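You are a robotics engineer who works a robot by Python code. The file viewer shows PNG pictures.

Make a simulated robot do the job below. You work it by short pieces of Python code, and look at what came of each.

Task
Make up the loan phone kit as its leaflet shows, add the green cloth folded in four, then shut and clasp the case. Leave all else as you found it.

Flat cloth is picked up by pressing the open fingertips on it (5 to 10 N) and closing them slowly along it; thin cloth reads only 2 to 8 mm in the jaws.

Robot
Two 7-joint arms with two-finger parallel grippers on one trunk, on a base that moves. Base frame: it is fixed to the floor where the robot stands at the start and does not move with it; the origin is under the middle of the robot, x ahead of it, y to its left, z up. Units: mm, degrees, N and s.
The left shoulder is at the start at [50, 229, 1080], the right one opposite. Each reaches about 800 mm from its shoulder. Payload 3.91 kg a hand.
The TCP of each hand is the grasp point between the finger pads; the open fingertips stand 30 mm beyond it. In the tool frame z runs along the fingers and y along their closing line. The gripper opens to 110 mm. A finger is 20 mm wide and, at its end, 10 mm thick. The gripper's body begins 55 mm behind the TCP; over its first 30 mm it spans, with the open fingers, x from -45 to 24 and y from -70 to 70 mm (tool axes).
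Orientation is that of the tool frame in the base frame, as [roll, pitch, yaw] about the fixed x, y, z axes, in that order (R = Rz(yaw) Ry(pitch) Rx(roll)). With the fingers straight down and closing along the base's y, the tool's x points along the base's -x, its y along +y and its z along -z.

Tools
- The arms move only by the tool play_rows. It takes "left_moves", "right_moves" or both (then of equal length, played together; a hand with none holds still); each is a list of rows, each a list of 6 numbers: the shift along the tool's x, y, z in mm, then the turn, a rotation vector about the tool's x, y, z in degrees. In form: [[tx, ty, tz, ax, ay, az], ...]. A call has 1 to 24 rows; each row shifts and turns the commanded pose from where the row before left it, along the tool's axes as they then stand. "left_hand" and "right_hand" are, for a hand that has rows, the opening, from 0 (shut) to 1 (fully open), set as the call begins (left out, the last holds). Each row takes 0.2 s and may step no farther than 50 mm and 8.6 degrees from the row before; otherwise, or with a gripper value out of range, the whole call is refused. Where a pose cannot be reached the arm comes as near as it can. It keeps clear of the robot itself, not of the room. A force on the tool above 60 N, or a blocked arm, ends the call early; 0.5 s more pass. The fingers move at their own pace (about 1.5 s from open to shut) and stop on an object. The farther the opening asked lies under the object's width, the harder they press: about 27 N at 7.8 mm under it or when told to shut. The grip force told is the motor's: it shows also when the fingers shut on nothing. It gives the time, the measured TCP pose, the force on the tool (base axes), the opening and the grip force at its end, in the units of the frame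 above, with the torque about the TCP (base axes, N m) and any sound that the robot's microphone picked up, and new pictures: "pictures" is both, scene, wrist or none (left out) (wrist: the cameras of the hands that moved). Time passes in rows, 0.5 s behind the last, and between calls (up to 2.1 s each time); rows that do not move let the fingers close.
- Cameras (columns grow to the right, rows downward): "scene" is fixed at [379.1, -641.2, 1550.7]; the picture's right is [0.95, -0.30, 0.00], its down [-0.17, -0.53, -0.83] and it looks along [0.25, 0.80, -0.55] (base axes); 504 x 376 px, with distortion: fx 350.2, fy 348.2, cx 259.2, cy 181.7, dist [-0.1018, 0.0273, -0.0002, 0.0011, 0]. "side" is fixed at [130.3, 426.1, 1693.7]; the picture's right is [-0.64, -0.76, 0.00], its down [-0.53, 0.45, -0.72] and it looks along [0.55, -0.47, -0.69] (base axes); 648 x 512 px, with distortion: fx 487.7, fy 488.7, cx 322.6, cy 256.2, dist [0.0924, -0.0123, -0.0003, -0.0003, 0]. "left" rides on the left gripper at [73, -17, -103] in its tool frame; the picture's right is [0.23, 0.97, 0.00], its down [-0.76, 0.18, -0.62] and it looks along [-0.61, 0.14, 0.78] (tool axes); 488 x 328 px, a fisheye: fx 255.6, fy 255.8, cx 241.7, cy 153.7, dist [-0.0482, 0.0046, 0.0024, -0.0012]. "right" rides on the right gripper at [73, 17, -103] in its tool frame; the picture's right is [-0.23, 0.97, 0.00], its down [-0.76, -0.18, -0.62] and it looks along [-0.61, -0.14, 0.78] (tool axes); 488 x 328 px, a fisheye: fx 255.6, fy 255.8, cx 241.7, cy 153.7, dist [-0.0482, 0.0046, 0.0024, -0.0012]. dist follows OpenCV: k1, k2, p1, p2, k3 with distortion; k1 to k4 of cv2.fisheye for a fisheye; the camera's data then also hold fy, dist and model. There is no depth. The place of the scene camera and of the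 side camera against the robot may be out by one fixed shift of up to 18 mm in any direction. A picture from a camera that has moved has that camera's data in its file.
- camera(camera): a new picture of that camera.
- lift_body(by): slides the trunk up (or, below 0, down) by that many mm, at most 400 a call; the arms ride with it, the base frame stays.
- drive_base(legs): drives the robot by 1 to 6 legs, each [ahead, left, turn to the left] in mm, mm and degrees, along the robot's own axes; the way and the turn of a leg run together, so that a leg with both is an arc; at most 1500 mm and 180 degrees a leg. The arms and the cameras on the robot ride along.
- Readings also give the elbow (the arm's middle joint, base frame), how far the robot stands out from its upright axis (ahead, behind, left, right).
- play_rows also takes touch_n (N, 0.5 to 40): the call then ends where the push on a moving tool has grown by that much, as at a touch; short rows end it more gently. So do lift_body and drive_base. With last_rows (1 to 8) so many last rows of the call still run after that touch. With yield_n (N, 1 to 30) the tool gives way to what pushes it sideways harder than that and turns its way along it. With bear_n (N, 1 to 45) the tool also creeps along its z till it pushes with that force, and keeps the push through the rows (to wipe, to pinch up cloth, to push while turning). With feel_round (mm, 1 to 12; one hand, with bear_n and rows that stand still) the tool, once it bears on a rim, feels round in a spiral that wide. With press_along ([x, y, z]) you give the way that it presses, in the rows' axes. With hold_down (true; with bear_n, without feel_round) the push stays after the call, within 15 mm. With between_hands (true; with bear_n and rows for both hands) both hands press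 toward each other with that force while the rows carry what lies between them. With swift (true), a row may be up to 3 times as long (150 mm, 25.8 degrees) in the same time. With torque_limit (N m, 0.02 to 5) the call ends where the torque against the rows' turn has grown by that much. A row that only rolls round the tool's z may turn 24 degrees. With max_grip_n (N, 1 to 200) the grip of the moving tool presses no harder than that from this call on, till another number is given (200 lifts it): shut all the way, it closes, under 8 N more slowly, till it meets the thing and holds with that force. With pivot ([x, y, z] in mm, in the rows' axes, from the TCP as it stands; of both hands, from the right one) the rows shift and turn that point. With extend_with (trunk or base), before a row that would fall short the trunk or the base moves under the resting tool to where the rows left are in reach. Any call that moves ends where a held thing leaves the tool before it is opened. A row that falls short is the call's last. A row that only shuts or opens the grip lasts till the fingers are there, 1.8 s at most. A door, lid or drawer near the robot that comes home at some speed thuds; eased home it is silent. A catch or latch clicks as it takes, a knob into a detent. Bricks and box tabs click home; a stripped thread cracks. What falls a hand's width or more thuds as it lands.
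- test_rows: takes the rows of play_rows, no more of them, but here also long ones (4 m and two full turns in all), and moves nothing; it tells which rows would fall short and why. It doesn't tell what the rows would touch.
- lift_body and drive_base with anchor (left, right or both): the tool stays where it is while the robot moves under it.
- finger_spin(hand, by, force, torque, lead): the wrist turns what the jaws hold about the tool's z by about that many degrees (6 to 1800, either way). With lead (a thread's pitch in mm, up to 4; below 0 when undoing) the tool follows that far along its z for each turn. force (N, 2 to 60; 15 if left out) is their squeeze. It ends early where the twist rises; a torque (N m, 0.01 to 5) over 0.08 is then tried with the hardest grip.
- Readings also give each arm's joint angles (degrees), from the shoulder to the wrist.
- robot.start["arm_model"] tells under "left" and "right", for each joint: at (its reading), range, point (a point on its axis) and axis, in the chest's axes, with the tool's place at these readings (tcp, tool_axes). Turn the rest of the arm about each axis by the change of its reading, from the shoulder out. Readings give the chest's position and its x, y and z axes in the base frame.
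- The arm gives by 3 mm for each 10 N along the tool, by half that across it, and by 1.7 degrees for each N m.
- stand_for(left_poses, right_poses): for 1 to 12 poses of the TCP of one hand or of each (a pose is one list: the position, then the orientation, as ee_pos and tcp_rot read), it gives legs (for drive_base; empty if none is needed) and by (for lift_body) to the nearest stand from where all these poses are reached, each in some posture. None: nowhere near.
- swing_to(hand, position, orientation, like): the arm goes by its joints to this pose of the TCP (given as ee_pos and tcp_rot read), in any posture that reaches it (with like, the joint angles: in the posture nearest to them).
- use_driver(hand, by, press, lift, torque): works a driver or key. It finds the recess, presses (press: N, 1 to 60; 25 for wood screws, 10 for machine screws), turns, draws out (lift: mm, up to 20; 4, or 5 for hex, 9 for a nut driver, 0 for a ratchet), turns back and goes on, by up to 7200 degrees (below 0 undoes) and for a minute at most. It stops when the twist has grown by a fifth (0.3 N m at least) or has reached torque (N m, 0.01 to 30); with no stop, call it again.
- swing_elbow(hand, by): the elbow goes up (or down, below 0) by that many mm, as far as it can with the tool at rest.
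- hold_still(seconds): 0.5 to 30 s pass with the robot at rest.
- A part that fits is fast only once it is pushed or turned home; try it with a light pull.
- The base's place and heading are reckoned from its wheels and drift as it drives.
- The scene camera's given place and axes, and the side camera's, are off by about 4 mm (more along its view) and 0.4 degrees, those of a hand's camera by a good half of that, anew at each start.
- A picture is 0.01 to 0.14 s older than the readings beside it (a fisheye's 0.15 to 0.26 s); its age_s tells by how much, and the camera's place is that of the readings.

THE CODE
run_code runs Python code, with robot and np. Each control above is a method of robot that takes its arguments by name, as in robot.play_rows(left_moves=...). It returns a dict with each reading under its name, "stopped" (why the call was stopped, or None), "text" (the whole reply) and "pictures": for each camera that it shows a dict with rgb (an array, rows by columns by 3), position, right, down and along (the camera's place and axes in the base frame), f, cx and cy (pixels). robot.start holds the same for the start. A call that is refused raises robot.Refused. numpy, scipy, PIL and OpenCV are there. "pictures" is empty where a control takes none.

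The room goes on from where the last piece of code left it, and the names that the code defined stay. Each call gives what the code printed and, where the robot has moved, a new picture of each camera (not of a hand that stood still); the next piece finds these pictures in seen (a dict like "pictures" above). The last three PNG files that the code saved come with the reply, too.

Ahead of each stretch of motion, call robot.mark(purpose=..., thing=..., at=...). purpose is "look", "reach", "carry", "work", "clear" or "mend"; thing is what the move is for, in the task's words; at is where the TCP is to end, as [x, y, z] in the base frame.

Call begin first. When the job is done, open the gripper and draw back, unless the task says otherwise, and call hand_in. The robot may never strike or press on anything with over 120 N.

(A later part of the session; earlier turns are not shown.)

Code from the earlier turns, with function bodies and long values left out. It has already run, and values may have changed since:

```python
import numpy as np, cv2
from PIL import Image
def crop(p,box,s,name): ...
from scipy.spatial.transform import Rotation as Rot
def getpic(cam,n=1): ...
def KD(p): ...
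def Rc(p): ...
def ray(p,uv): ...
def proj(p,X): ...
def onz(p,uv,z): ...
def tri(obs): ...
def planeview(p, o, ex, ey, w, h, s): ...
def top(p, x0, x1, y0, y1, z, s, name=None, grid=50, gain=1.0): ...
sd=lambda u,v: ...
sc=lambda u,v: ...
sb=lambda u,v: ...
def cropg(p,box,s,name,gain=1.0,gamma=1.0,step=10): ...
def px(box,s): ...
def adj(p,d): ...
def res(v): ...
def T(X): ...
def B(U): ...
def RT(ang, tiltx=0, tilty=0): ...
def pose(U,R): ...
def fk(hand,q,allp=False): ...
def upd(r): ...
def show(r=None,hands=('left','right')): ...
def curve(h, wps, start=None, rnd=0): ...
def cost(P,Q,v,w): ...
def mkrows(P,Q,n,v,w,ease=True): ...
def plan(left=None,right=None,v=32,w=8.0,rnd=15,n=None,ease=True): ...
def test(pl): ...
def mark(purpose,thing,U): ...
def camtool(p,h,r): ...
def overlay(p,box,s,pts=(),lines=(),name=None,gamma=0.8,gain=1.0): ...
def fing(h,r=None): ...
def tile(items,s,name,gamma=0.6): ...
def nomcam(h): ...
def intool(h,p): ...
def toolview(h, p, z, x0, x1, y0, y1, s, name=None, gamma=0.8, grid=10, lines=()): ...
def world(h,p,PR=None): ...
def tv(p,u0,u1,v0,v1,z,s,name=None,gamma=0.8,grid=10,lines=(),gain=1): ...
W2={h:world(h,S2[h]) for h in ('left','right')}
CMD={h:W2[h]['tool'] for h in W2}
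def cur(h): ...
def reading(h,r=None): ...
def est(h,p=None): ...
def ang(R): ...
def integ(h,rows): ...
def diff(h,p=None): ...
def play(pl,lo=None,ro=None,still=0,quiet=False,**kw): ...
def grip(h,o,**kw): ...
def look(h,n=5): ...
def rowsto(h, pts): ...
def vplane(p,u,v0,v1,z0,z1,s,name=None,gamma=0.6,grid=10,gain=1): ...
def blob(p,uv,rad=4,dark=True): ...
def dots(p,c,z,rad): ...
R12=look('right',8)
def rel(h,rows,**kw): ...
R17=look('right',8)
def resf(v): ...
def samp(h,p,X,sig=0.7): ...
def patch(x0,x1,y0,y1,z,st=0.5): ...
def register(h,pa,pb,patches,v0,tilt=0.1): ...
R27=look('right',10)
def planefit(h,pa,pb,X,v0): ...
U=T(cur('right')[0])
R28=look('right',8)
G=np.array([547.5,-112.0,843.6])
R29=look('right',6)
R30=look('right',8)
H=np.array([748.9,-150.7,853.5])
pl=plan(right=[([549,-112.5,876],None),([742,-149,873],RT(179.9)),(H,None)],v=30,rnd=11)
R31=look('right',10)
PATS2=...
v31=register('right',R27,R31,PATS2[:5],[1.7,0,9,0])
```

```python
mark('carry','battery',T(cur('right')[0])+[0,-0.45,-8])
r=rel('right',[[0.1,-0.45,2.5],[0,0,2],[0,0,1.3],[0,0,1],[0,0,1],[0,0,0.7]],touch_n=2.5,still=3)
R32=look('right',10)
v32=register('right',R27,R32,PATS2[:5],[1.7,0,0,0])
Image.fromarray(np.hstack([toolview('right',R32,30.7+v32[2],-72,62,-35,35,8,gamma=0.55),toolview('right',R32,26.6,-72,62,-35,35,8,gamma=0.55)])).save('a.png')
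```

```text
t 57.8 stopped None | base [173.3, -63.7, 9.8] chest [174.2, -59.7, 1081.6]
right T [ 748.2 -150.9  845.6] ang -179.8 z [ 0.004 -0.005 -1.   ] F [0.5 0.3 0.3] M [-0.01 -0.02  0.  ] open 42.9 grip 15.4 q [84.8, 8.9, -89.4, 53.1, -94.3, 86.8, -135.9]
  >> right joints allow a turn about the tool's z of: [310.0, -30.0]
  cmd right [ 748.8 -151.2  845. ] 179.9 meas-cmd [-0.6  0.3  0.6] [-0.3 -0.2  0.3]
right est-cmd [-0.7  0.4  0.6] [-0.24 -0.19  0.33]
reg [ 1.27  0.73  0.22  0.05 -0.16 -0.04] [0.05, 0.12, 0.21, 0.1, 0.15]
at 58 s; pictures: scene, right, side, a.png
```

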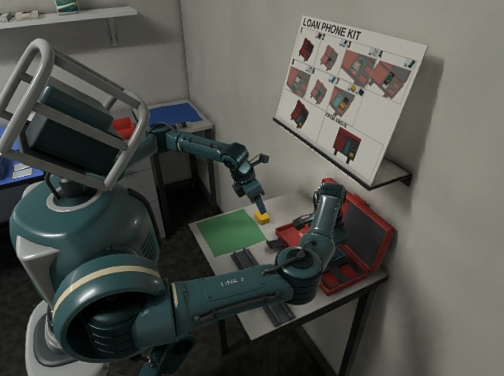

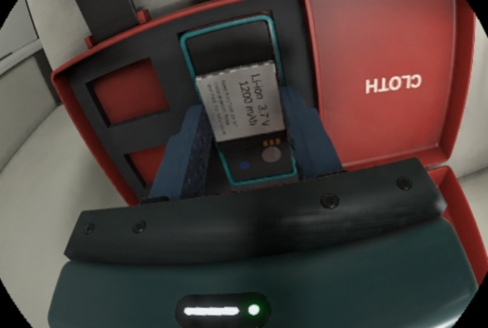

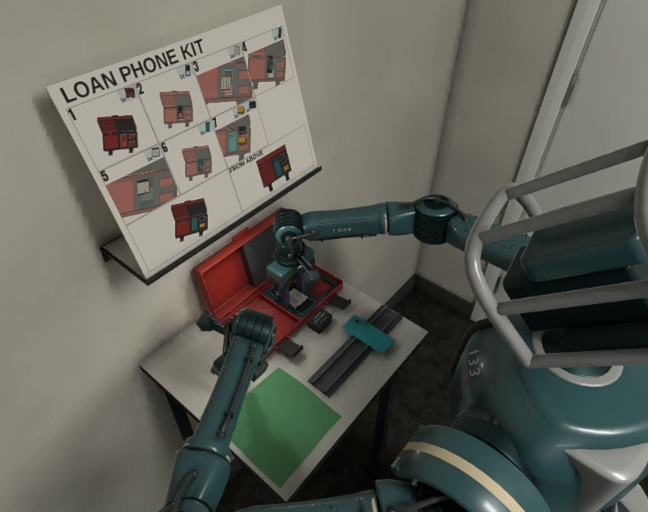

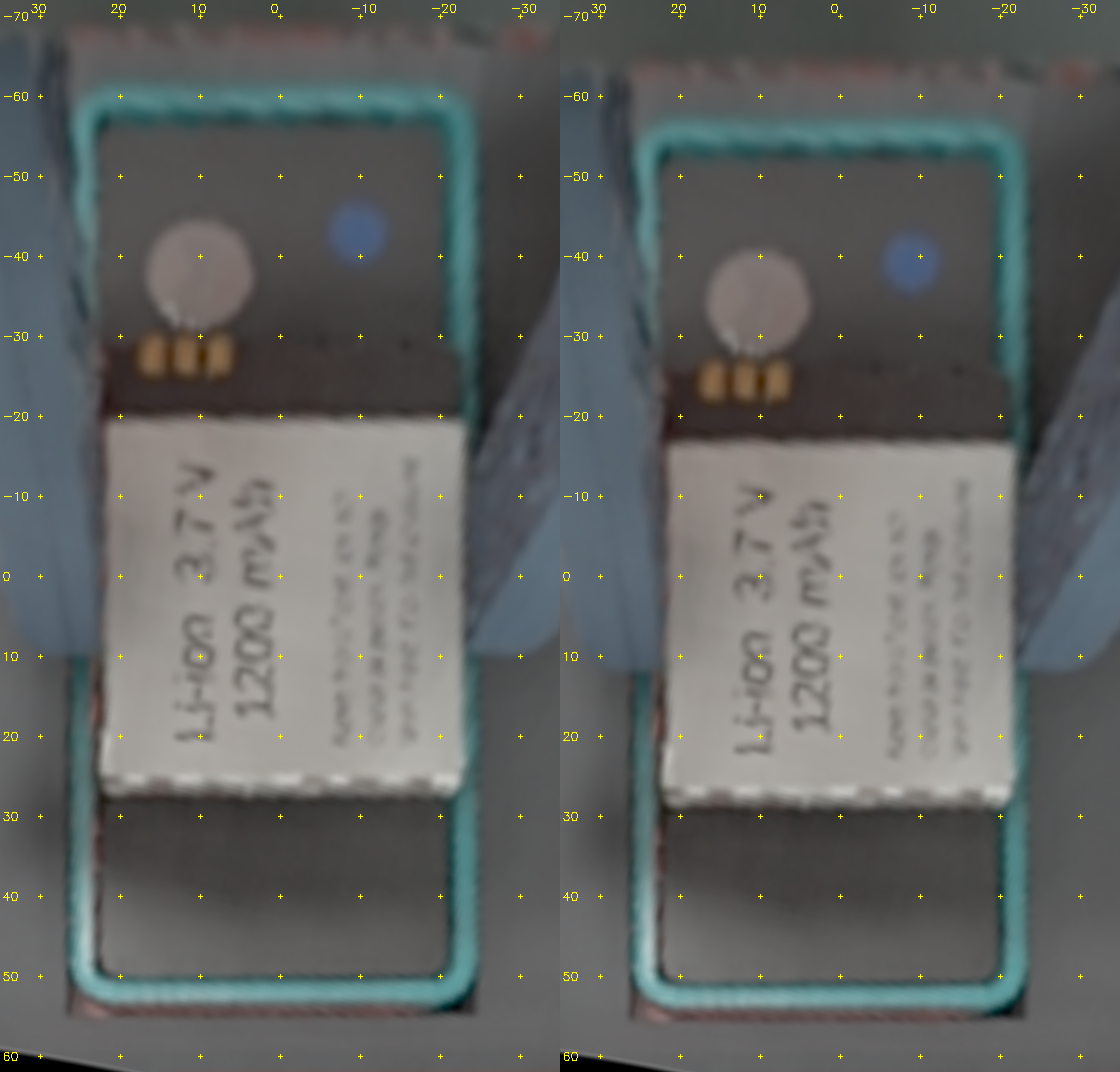

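```python
r=rel('right',[[0,0.6,0.2],[0,0,0.7]],touch_n=2.5,still=3)
R33=look('right',10)
v33=register('right',R27,R33,PATS2[:5],[1.7,0,0,0])
Image.fromarray(np.hstack([toolview('right',R33,30.7+v33[2],-72,62,-35,35,8,gamma=0.55),toolview('right',R33,26.6,-72,62,-35,35,8,gamma=0.55)])).save('a.png')
```

```text
t 59.0 stopped None | base [173.3, -63.7, 9.8] chest [174.1, -59.7, 1081.6]
right T [ 747.9 -150.   845. ] ang -179.8 z [ 0.004 -0.005 -1.   ] F [1.3 0.4 0.5] M [ 0.03 -0.01 -0.02] open 42.9 grip 16.3 q [84.7, 8.7, -89.4, 52.8, -94.3, 86.7, -136.0]
  >> right joints allow a turn about the tool's z of: [310.0, -30.0]
  cmd right [ 748.8 -150.6  844.1] 179.9 meas-cmd [-0.9  0.6  0.9] [-0.3 -0.2  0.3]
right est-cmd [-0.5  0.6  1.4] [-0.2  -0.18  0.29]
reg [ 1.79 -0.29 -0.47  0.05 -0.11 -0.02] [0.06, 0.09, 0.21, 0.1, 0.17]
at 59 s; pictures: scene, side, a.png
```

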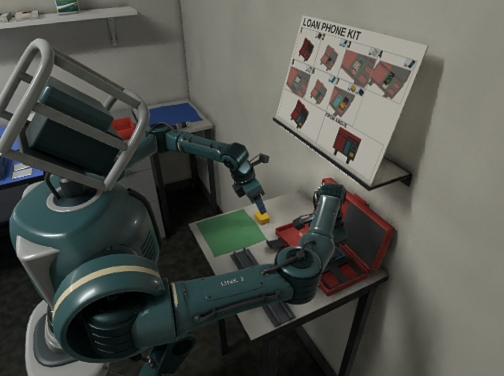

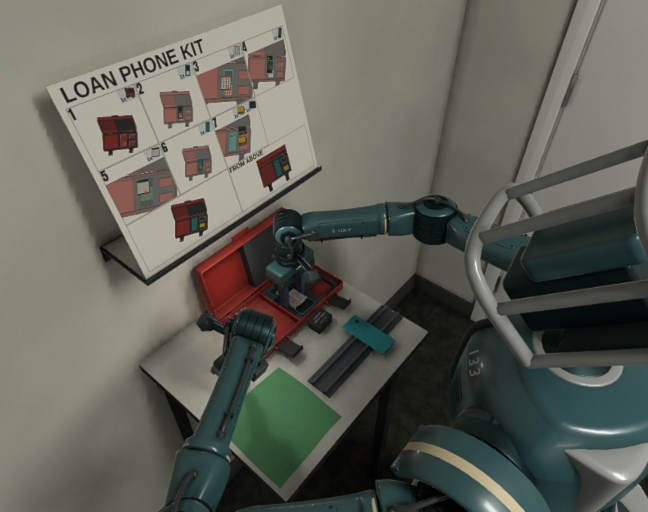

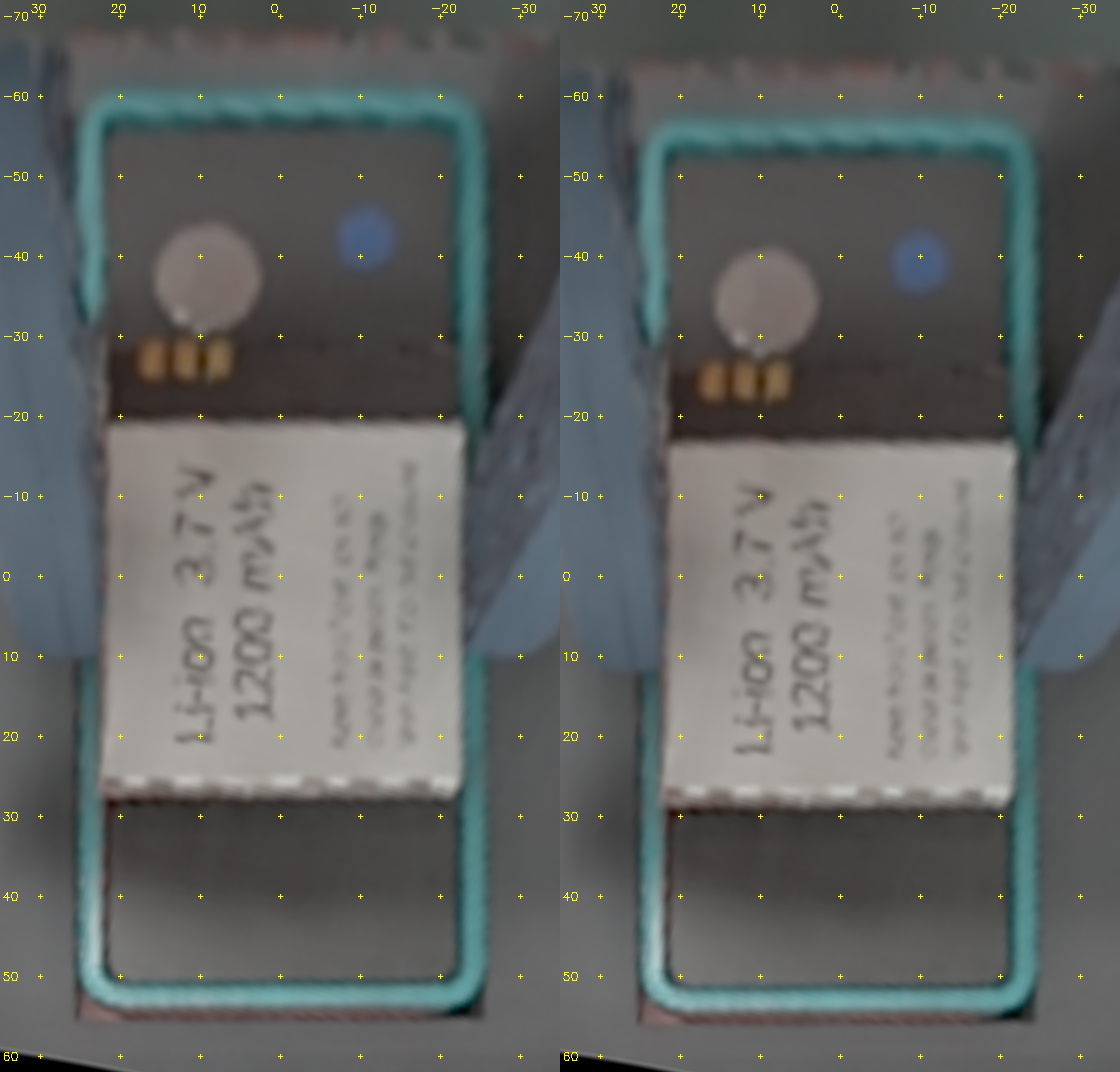

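```python
mark('clear','battery',T(cur('right')[0]))
r=grip('right',52,still=2)
R34=look('right',10)
X=patch(-20,22,-19,19,26.6,0.4)
v=planefit('right',R33,R34,X,[0,0,2,0,0,0])
Xb=X@Rot.from_rotvec(np.radians([v[4],v[5],v[3]])).as_matrix().T+v[:3]
print(np.linalg.lstsq(np.c_[Xb[:,:2],np.ones(len(Xb))],Xb[:,2],rcond=None)[0])
Image.fromarray(np.hstack([toolview('right',R34,30.2,-72,62,-35,35,8,gamma=0.55)])).save('a.png')
```

```text
t 60.0 stopped None | base [173.3, -63.7, 9.8] chest [174.2, -59.7, 1081.6]
right T [ 749.1 -149.3  843.5] ang -179.8 z [ 0.004 -0.005 -1.   ] F [-0.4  0.7 -0.1] M [ 0.02 -0.   -0.01] open 51.7 grip 0.0 q [84.6, 8.7, -89.5, 52.7, -94.3, 86.6, -136.0]
  >> right joints allow a turn about the tool's z of: [310.0, -30.0]
  cmd right [ 748.8 -150.6  844.1] 179.9 meas-cmd [ 0.3  1.3 -0.6] [-0.3 -0.2  0.3]
right est-cmd [-0.7  0.6 -0.4] [-0.23 -0.16  0.23]
reg [ 0.02  0.37  1.94 -0.38 -0.73  0.06] [0.14]
[-1.00474700e-03 -1.28179462e-02  2.85422024e+01]
at 60 s; pictures: scene, right, side, a.png
```

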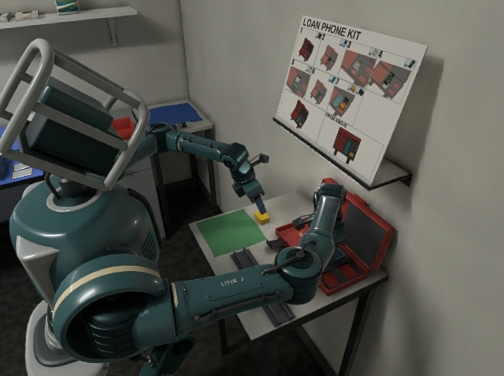

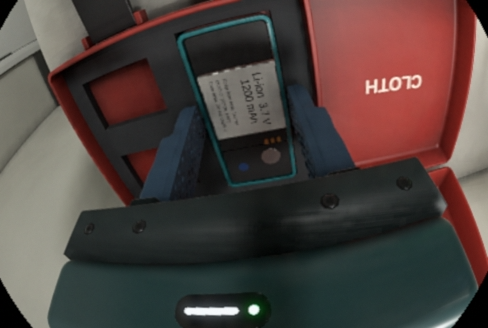

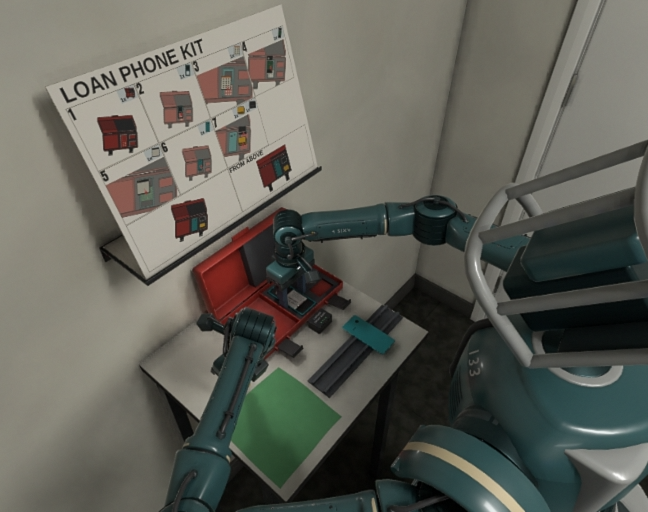

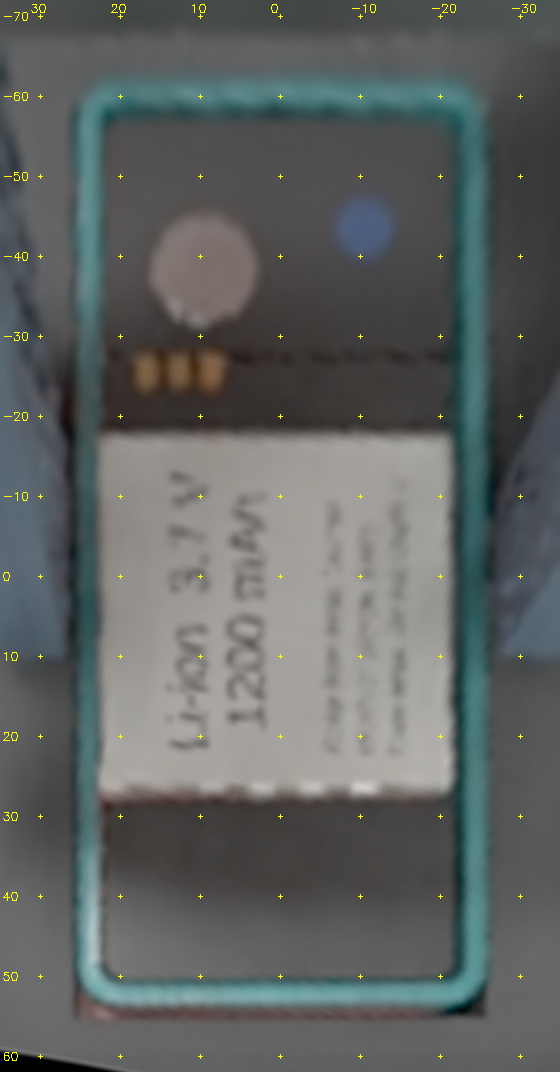

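```python
mark('work','battery',T(cur('right')[0])+[0,0,1])
r=rel('right',[[0,0,-6]],quiet=True)
r=rel('right',[[0,0,0],[0,0,0],[0,0,0],[0,0,1.5],[0,0,1.5]],ro=8,quiet=True); print(r['right_opening'],T(r['right_ee_pos']))
r=rel('right',[[0,0,0]]*6,bear_n=14)
R35=look('right',8)
v35=register('right',R27,R35,PATS2[:5],[1.7,0,0,0])
toolview('right',R35,30.7+v35[2],-72,62,-35,35,8,'a.png',gamma=0.55)
```

```text
7.9 [ 748.17985023 -150.03666788  846.6       ]
t 64.7 stopped None | base [173.3, -63.7, 9.8] chest [172.8, -58.8, 1081.7]
right T [ 747.7 -150.9  844.5] ang -179.8 z [ 0.005 -0.003 -1.   ] F [-1.9 -3.1 14.3] M [-0.04  0.16  0.03] open 7.9 grip 0.1 q [84.5, 8.6, -89.4, 52.4, -94.3, 86.4, -136.3]
  >> right joints allow a turn about the tool's z of: [310.0, -30.0]
  cmd right [ 747.7 -150.9  844.5] -179.8 meas-cmd [0. 0. 0.] [0. 0. 0.]
right est-cmd [-0.3  0.1 -0.2] [ 0.07  0.04 -0.07]
reg [ 1.72 -0.15 -1.33  0.02 -0.02  0.01] [0.06, 0.1, 0.19, 0.06, 0.17]
at 65 s; pictures: scene, right, side, a.png
```

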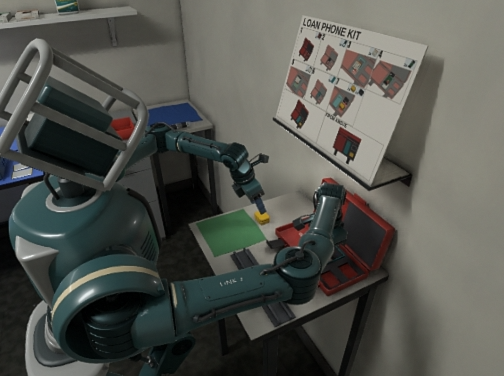

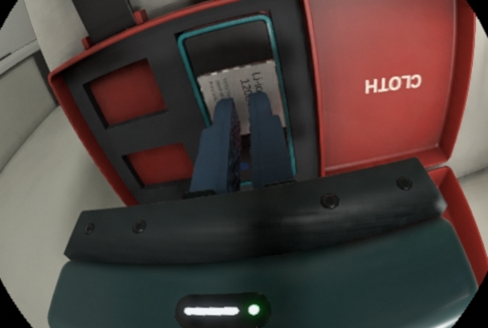

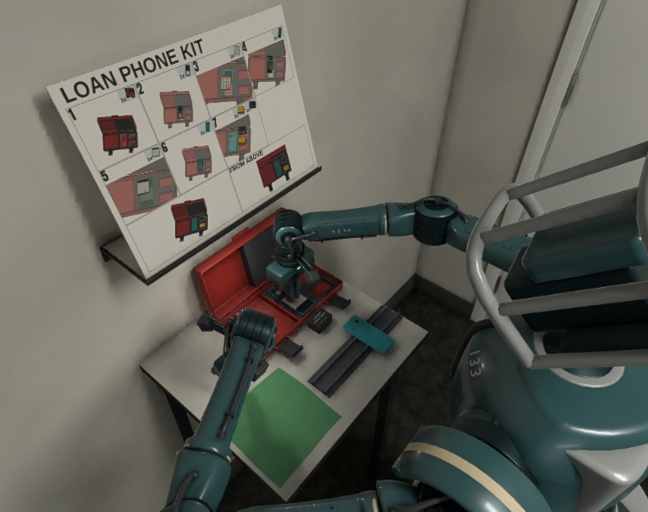

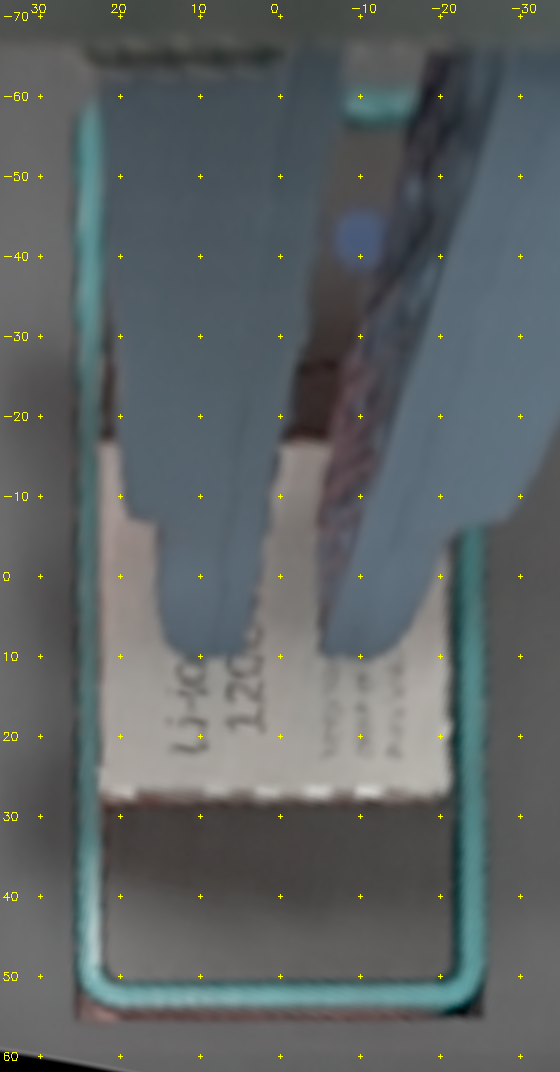

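```python
CMD['right']=R35['est']; U=T(cur('right')[0])
H=np.array([540,-181,862])
pl=plan(right=[([U[0],U[1],874],None),([570,-178,878],RT(180)),(H,None)],v=32,rnd=12); test(pl)
mark('reach','back cover',H)
r=play(pl,ro=62,still=3)
R36=look('right',10)
tv(R36,480,615,-225,-140,816,8,'a.png',gamma=0.7)
Image.fromarray(np.hstack([cropg(R30,(70,30,200,200),5,None,gamma=0.55),cropg(R12,(290,0,420,170),5,None,gamma=0.55)])).save('b.png')
cropg(R17,(30,110,150,220),8,'c.png',gamma=0.5)
```

```text
right_moves 9
every row is in reach
t 67.2 stopped None | base [173.3, -63.7, 9.8] chest [173.3, -59.0, 1082.6]
right T [ 541.  -180.7  853.2] ang 179.7 z [ 0.     0.002 -1.   ] F [-0.3  0.7  1. ] M [-0.02 -0.04  0.01] open 62.2 grip 0.0 q [83.5, 34.2, -90.0, 115.7, -96.4, 88.9, -98.2]
  >> right joints allow a turn about the tool's z of: [270.0, -70.0]
  cmd right [ 540. -181.  862.] -180.0 meas-cmd [ 1.   0.3 -8.8] [ 0.1 -0.  -0.3]
right est-cmd [ 0.9 -0.  -8.6] [ 0.09  0.01 -0.33]
at 67 s; pictures: scene, right, side, a.png, b.png, c.png
```

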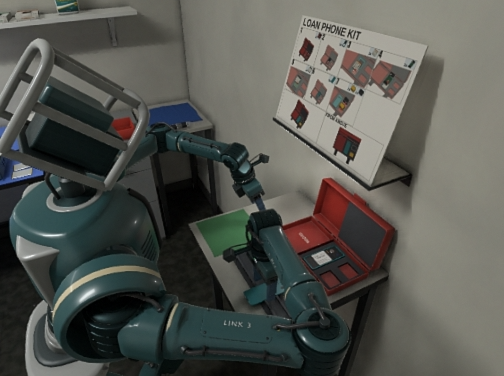

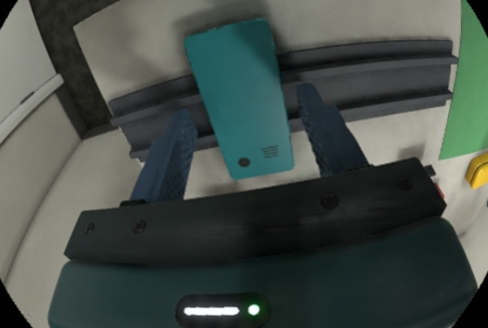

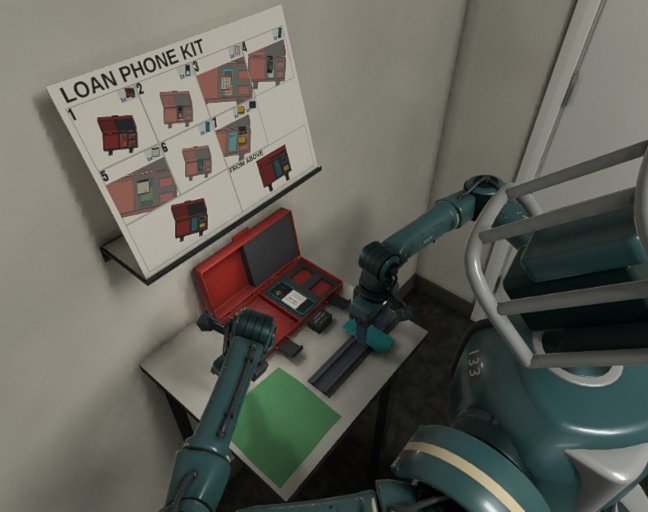

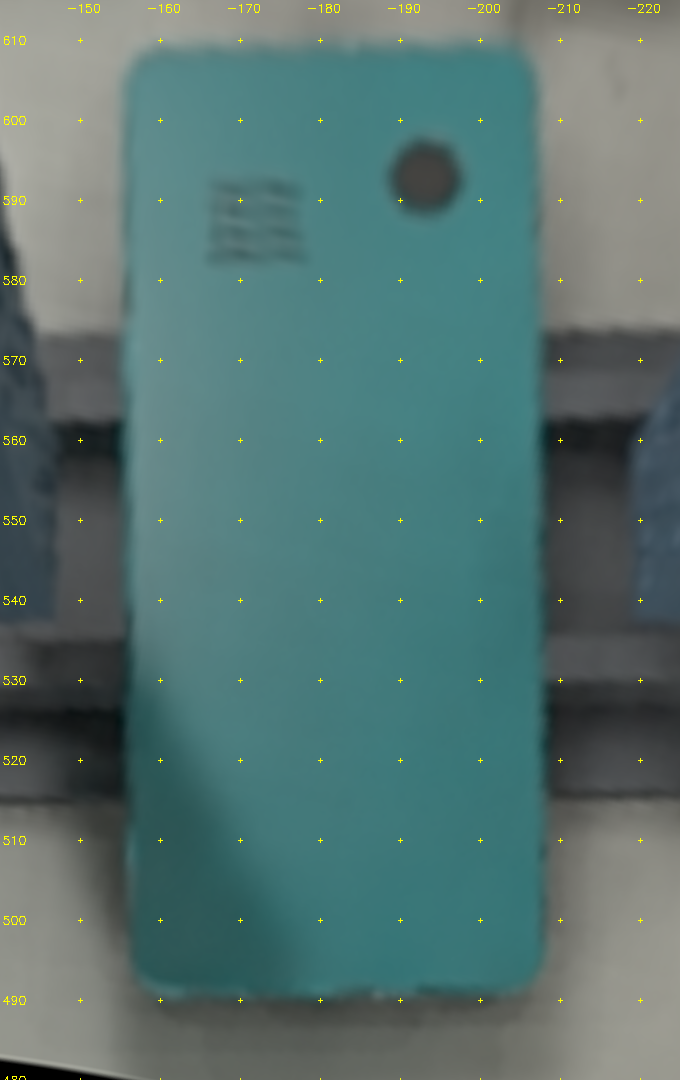

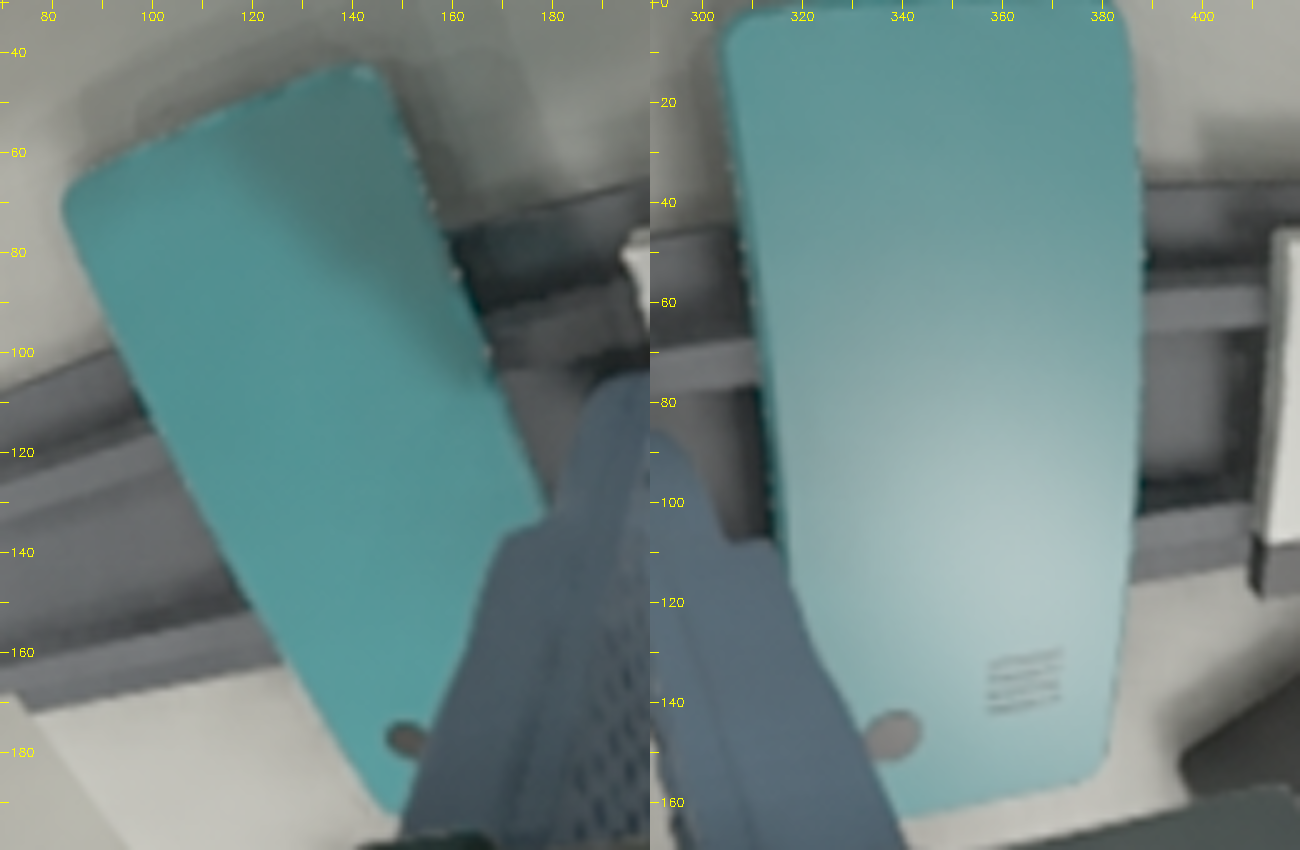

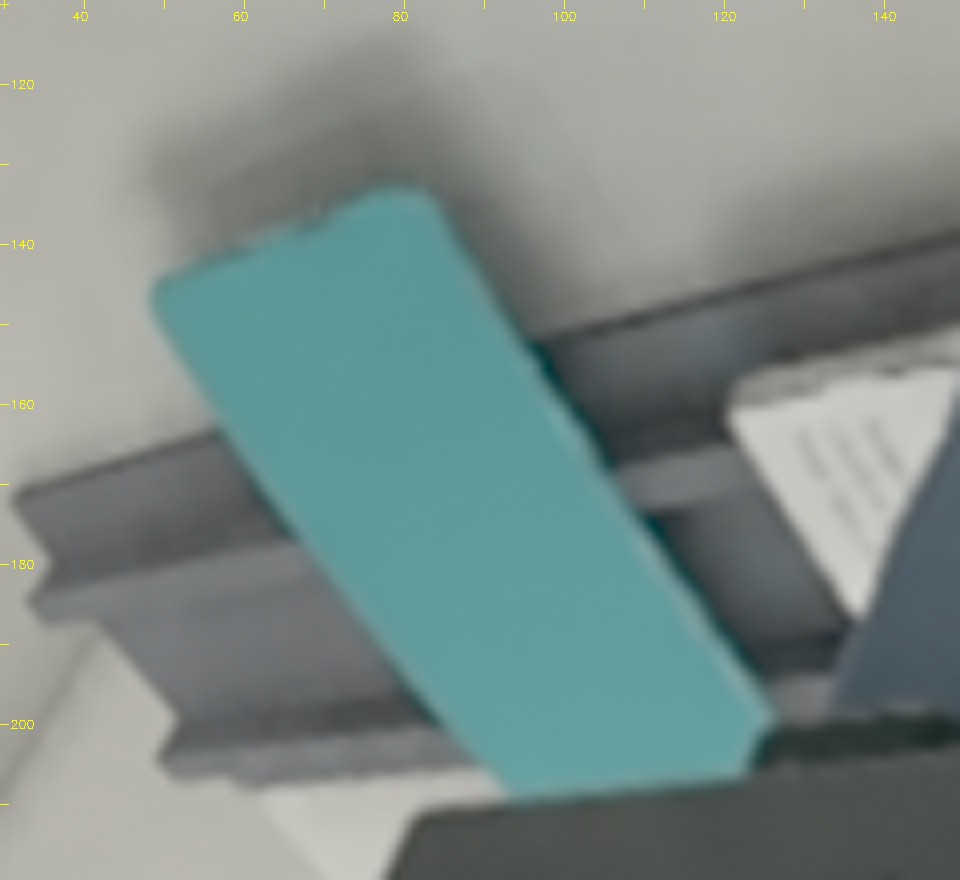

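```python
CMD['right']=R36['est']; R36=look('right',10)
Image.fromarray(np.hstack([tv(R36,480,615,-215,-145,815.5,8,gamma=0.9),tv(W2['right'],480,615,-215,-145,815.5,8,gamma=0.9)])).save('a.png')
PATR=[patch(-35,30,45,150,40.5)]
```

```text
right est-cmd [0. 0. 0.] [0. 0. 0.]
at 67 s; pictures: a.png
```

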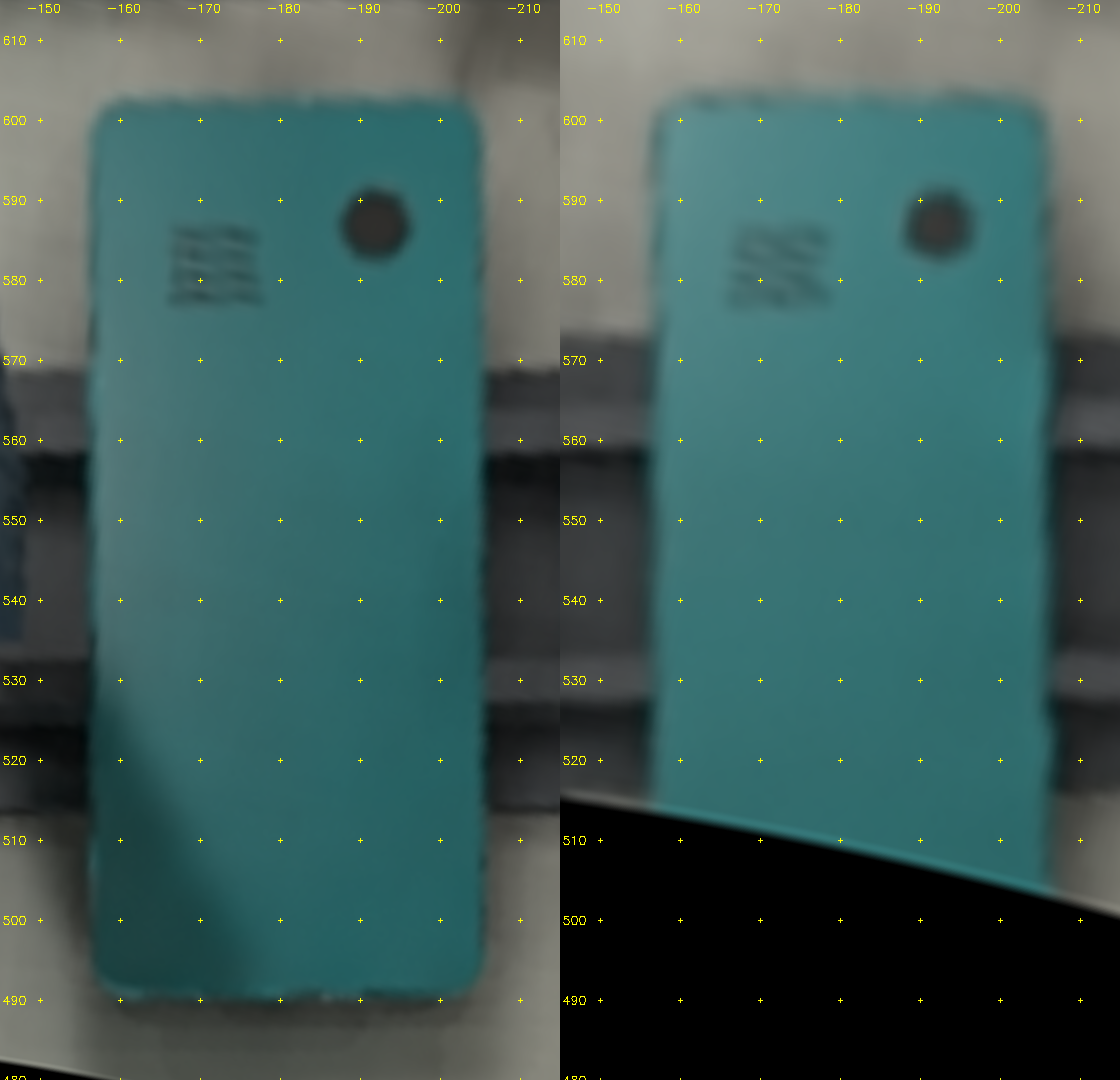

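```python
G=np.array([546.6,-180.85,842.0])
mark('reach','back cover',G)
r=play(plan(right=[([G[0],G[1],848],RT(180)),(G,None)],v=7,rnd=3),still=2)
R37=look('right',8)
toolview('right',R37,27,-66,62,-40,40,8,'a.png',gamma=0.8)
```

```text
t 68.1 stopped None | base [173.3, -63.7, 9.8] chest [173.3, -59.0, 1082.6]
right T [ 545.4 -181.   842.5] ang -179.9 z [-0.003  0.003 -1.   ] F [ 1.1 -0.2  0. ] M [ 0.03 -0.02  0.  ] open 62.2 grip 0.1 q [82.4, 33.9, -90.8, 114.1, -97.7, 87.9, -99.8]
  >> right joints allow a turn about the tool's z of: [280.0, -70.0]
  cmd right [ 546.6 -180.8  842. ] 180.0 meas-cmd [-1.2 -0.1  0.5] [0.2 0.2 0.1]
right est-cmd [-0.9  0.2  1. ] [0.18 0.16 0.14]
at 68 s; pictures: scene, right, side, a.png
```

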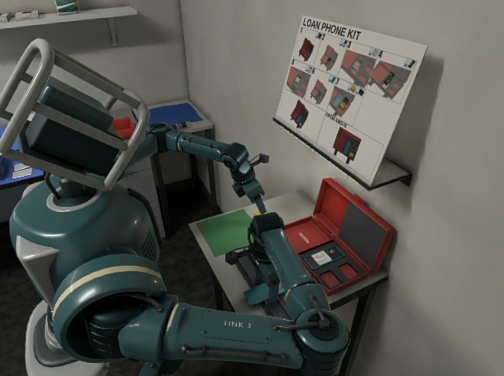

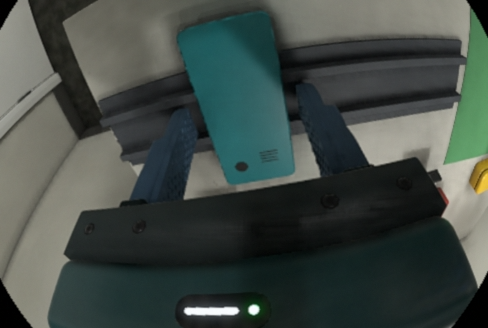

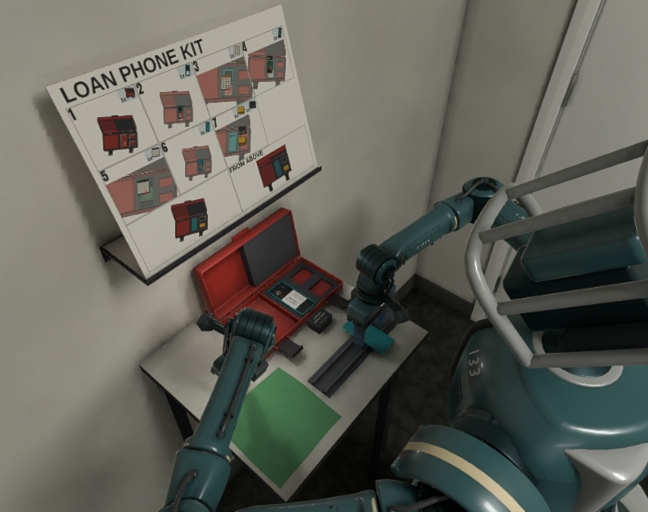

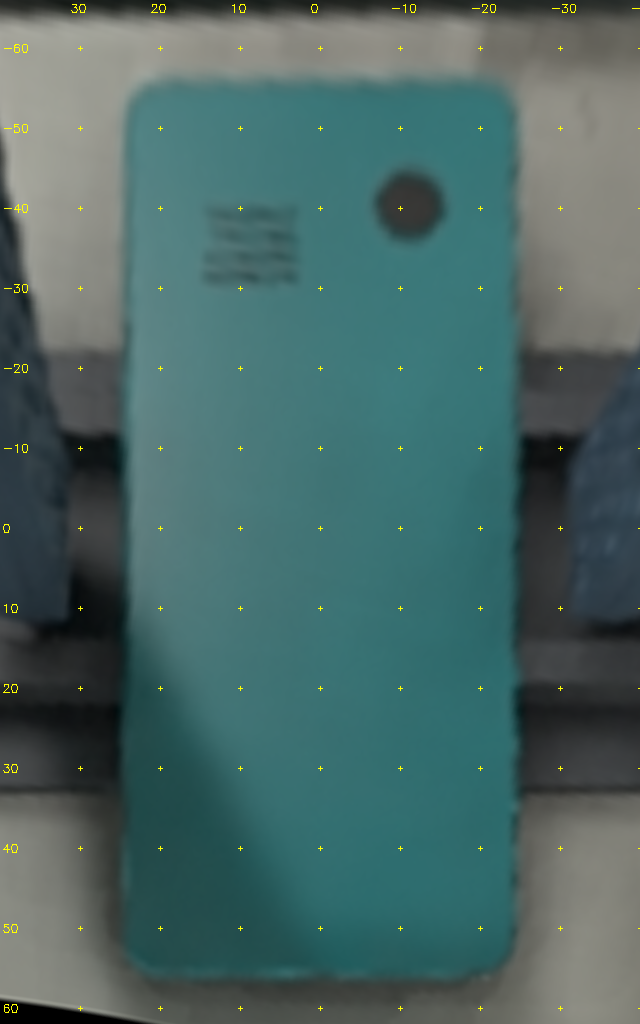

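```python
r=rel('right',[[0,0,0.7]],ro=0,max_grip_n=20,still=5)
R38=look('right',8)
ok=47.5<r['right_opening']<51
if ok:
    H=np.array([751.2,-150.7,853.0])
    mark('carry','back cover',H)
    pl=plan(right=[([548,-181,877],None),([744,-152,874],RT(179.9)),(H,None)],v=28,rnd=11); test(pl)
    r=play(pl,still=3)
    R39=look('right',10)
    v39=register('right',R27,R39,PATS2[:4],[4,0,8,0])
    Image.fromarray(np.hstack([toolview('right',R38,27,-66,66,-33,33,7,gamma=0.7),toolview('right',R39,27,-66,66,-33,33,7,gamma=0.7),toolview('right',R39,30.2+v39[2],-66,66,-33,33,7,gamma=0.6)])).save('a.png')
```

```text
t 70.1 stopped None | base [173.3, -63.7, 9.8] chest [173.3, -59.0, 1082.6]
right T [ 546.4 -180.2  842.8] ang -179.9 z [-0.003  0.003 -1.   ] F [ 0.3 -0.1  0.3] M [-0.01 -0.01 -0.01] open 49.2 grip 15.1 q [82.4, 33.9, -90.8, 114.0, -97.8, 87.8, -99.9]
  >> right joints allow a turn about the tool's z of: [280.0, -70.0]
  cmd right [ 546.6 -180.8  841.3] 180.0 meas-cmd [-0.2  0.6  1.5] [0.2 0.2 0.1]
right est-cmd [-0.8  0.7  1.6] [0.18 0.17 0.1 ]
right_moves 11
every row is in reach
t 73.0 stopped None | base [173.3, -63.7, 9.8] chest [173.3, -59.0, 1082.6]
right T [ 749.6 -147.9  853.8] ang -179.9 z [-0.003  0.003 -1.   ] F [-0.7 -0.5 -0.2] M [0.   0.   0.01] open 49.2 grip 16.1 q [85.1, 8.2, -88.3, 51.8, -94.3, 87.7, -136.5]
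  >> right joints allow a turn about the tool's z of: [310.0, -30.0]
  cmd right [ 751.2 -150.7  853. ] 179.9 meas-cmd [-1.6  2.8  0.8] [0.2 0.2 0.2]
right est-cmd [-1.3  2.3 -0.4] [0.21 0.12 0.22]
reg [ 3.06 -2.71  7.61  0.06  0.12  0.04] [0.06, 0.1, 0.37, 0.14]
at 73 s; pictures: scene, right, side, a.png
```

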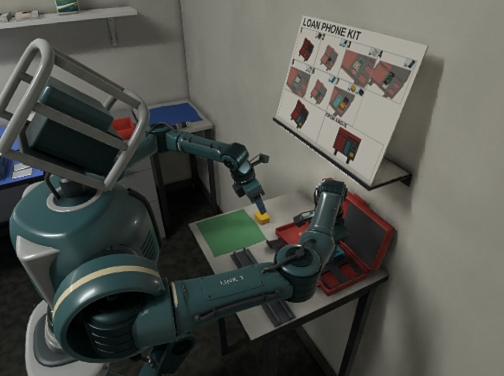

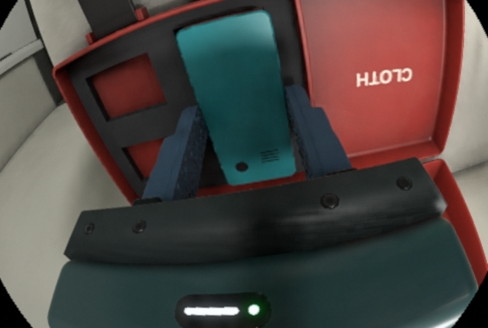

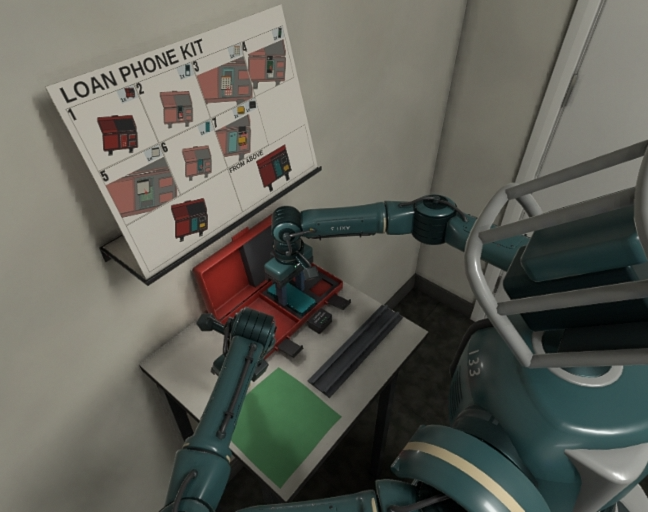

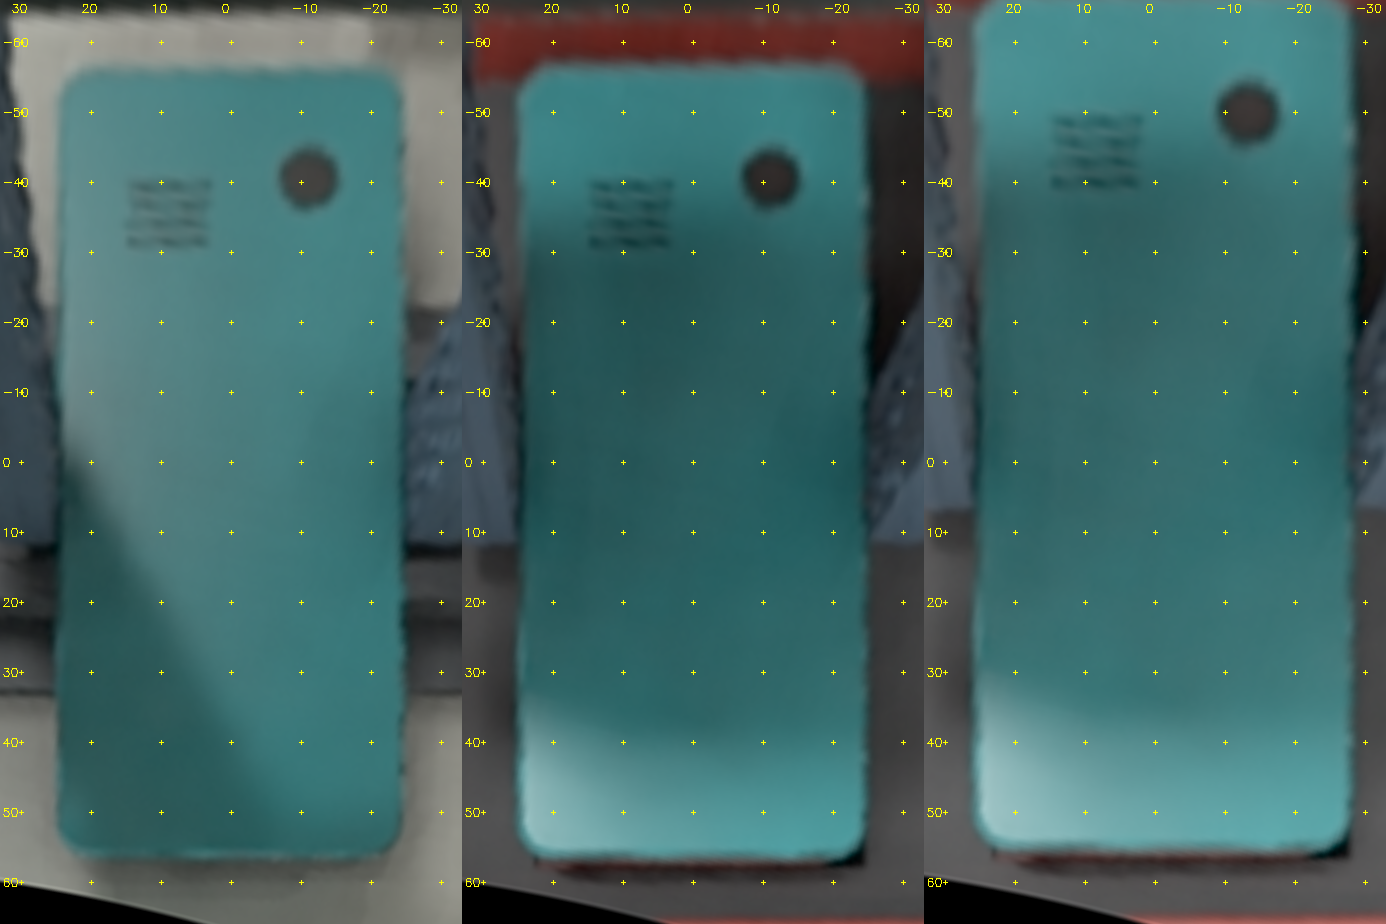

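```python
mark('carry','back cover',T(cur('right')[0])+[1.2,-2.7,-8])
r=rel('right',[[-0.9,-2.0,2.2],[-0.3,-0.6,2.0]],still=3)
R40=look('right',10)
PATS3=[PATS2[0],PATS2[1],patch(26,48,-70,-42,34.7),PATS2[3]]
v40=register('right',R27,R40,PATS3,[4,0,4,0])
```

```text
t 74.1 stopped None | base [173.3, -63.7, 9.8] chest [173.3, -59.0, 1082.6]
right T [ 750.5 -151.9  847.7] ang -179.9 z [-0.003  0.003 -1.   ] F [ 0.   0.1 -0.3] M [-0.    0.03  0.02] open 49.2 grip 16.1 q [84.7, 8.3, -88.4, 51.3, -94.5, 87.3, -137.2]
  >> right joints allow a turn about the tool's z of: [310.0, -30.0]
  cmd right [ 752.4 -153.3  848.8] 179.9 meas-cmd [-1.9  1.4 -1.1] [0.2 0.2 0.2]
right est-cmd [-1.4  1.4 -0.8] [0.16 0.15 0.26]
reg [4.91 1.26 3.   0.01 0.08 0.05] [0.05, 0.11, 0.63, 0.14]
at 74 s; pictures: scene, right, side
```

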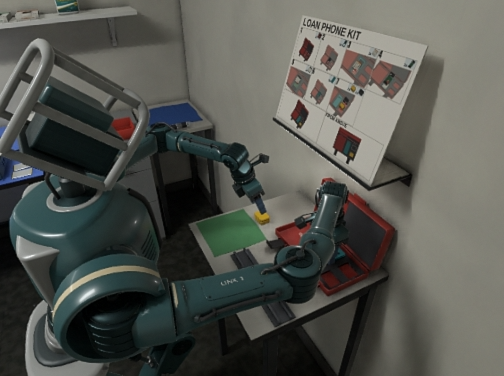

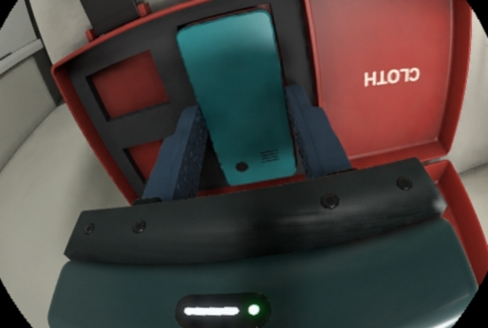

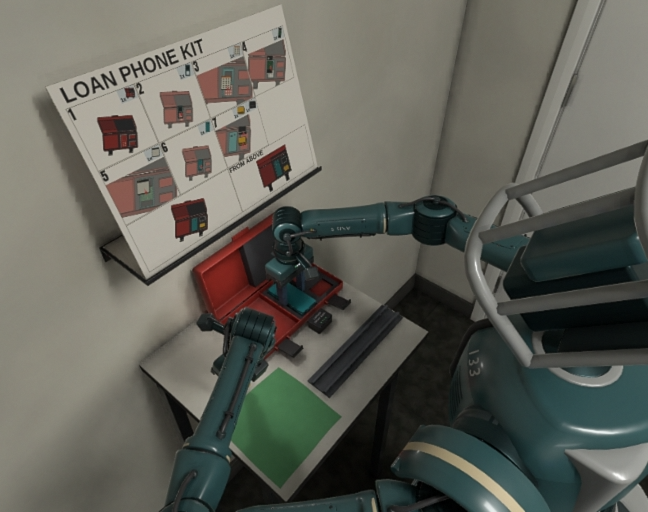

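```python
r=rel('right',[[0.45,0.9,1.2]],still=3)
R41=look('right',10)
v41=register('right',R27,R41,[PATS3[0],PATS3[1],patch(32,48,-70,-42,34.7),PATS3[3]],[4,0,2,0])
toolview('right',R41,29.8+v41[2],-66,66,-33,33,8,'a.png',gamma=0.6)
```

```text
t 75.0 stopped None | base [173.3, -63.7, 9.8] chest [173.3, -59.0, 1082.6]
right T [ 750.7 -149.4  846.3] ang -179.9 z [-0.003  0.003 -1.   ] F [ 0.4  0.  -0.7] M [-0.03 -0.04 -0.01] open 49.2 grip 15.8 q [84.6, 8.2, -88.5, 51.3, -94.5, 87.2, -137.1]
  >> right joints allow a turn about the tool's z of: [310.0, -30.0]
  cmd right [ 751.9 -152.4  847.6] 179.9 meas-cmd [-1.2  3.  -1.3] [0.2 0.2 0.2]
right est-cmd [-1.3  1.8 -1. ] [0.15 0.15 0.24]
reg [ 4.52  0.1   2.   -0.    0.05  0.05] [0.05, 0.11, 0.57, 0.1]
at 75 s; pictures: scene, side, a.png
```

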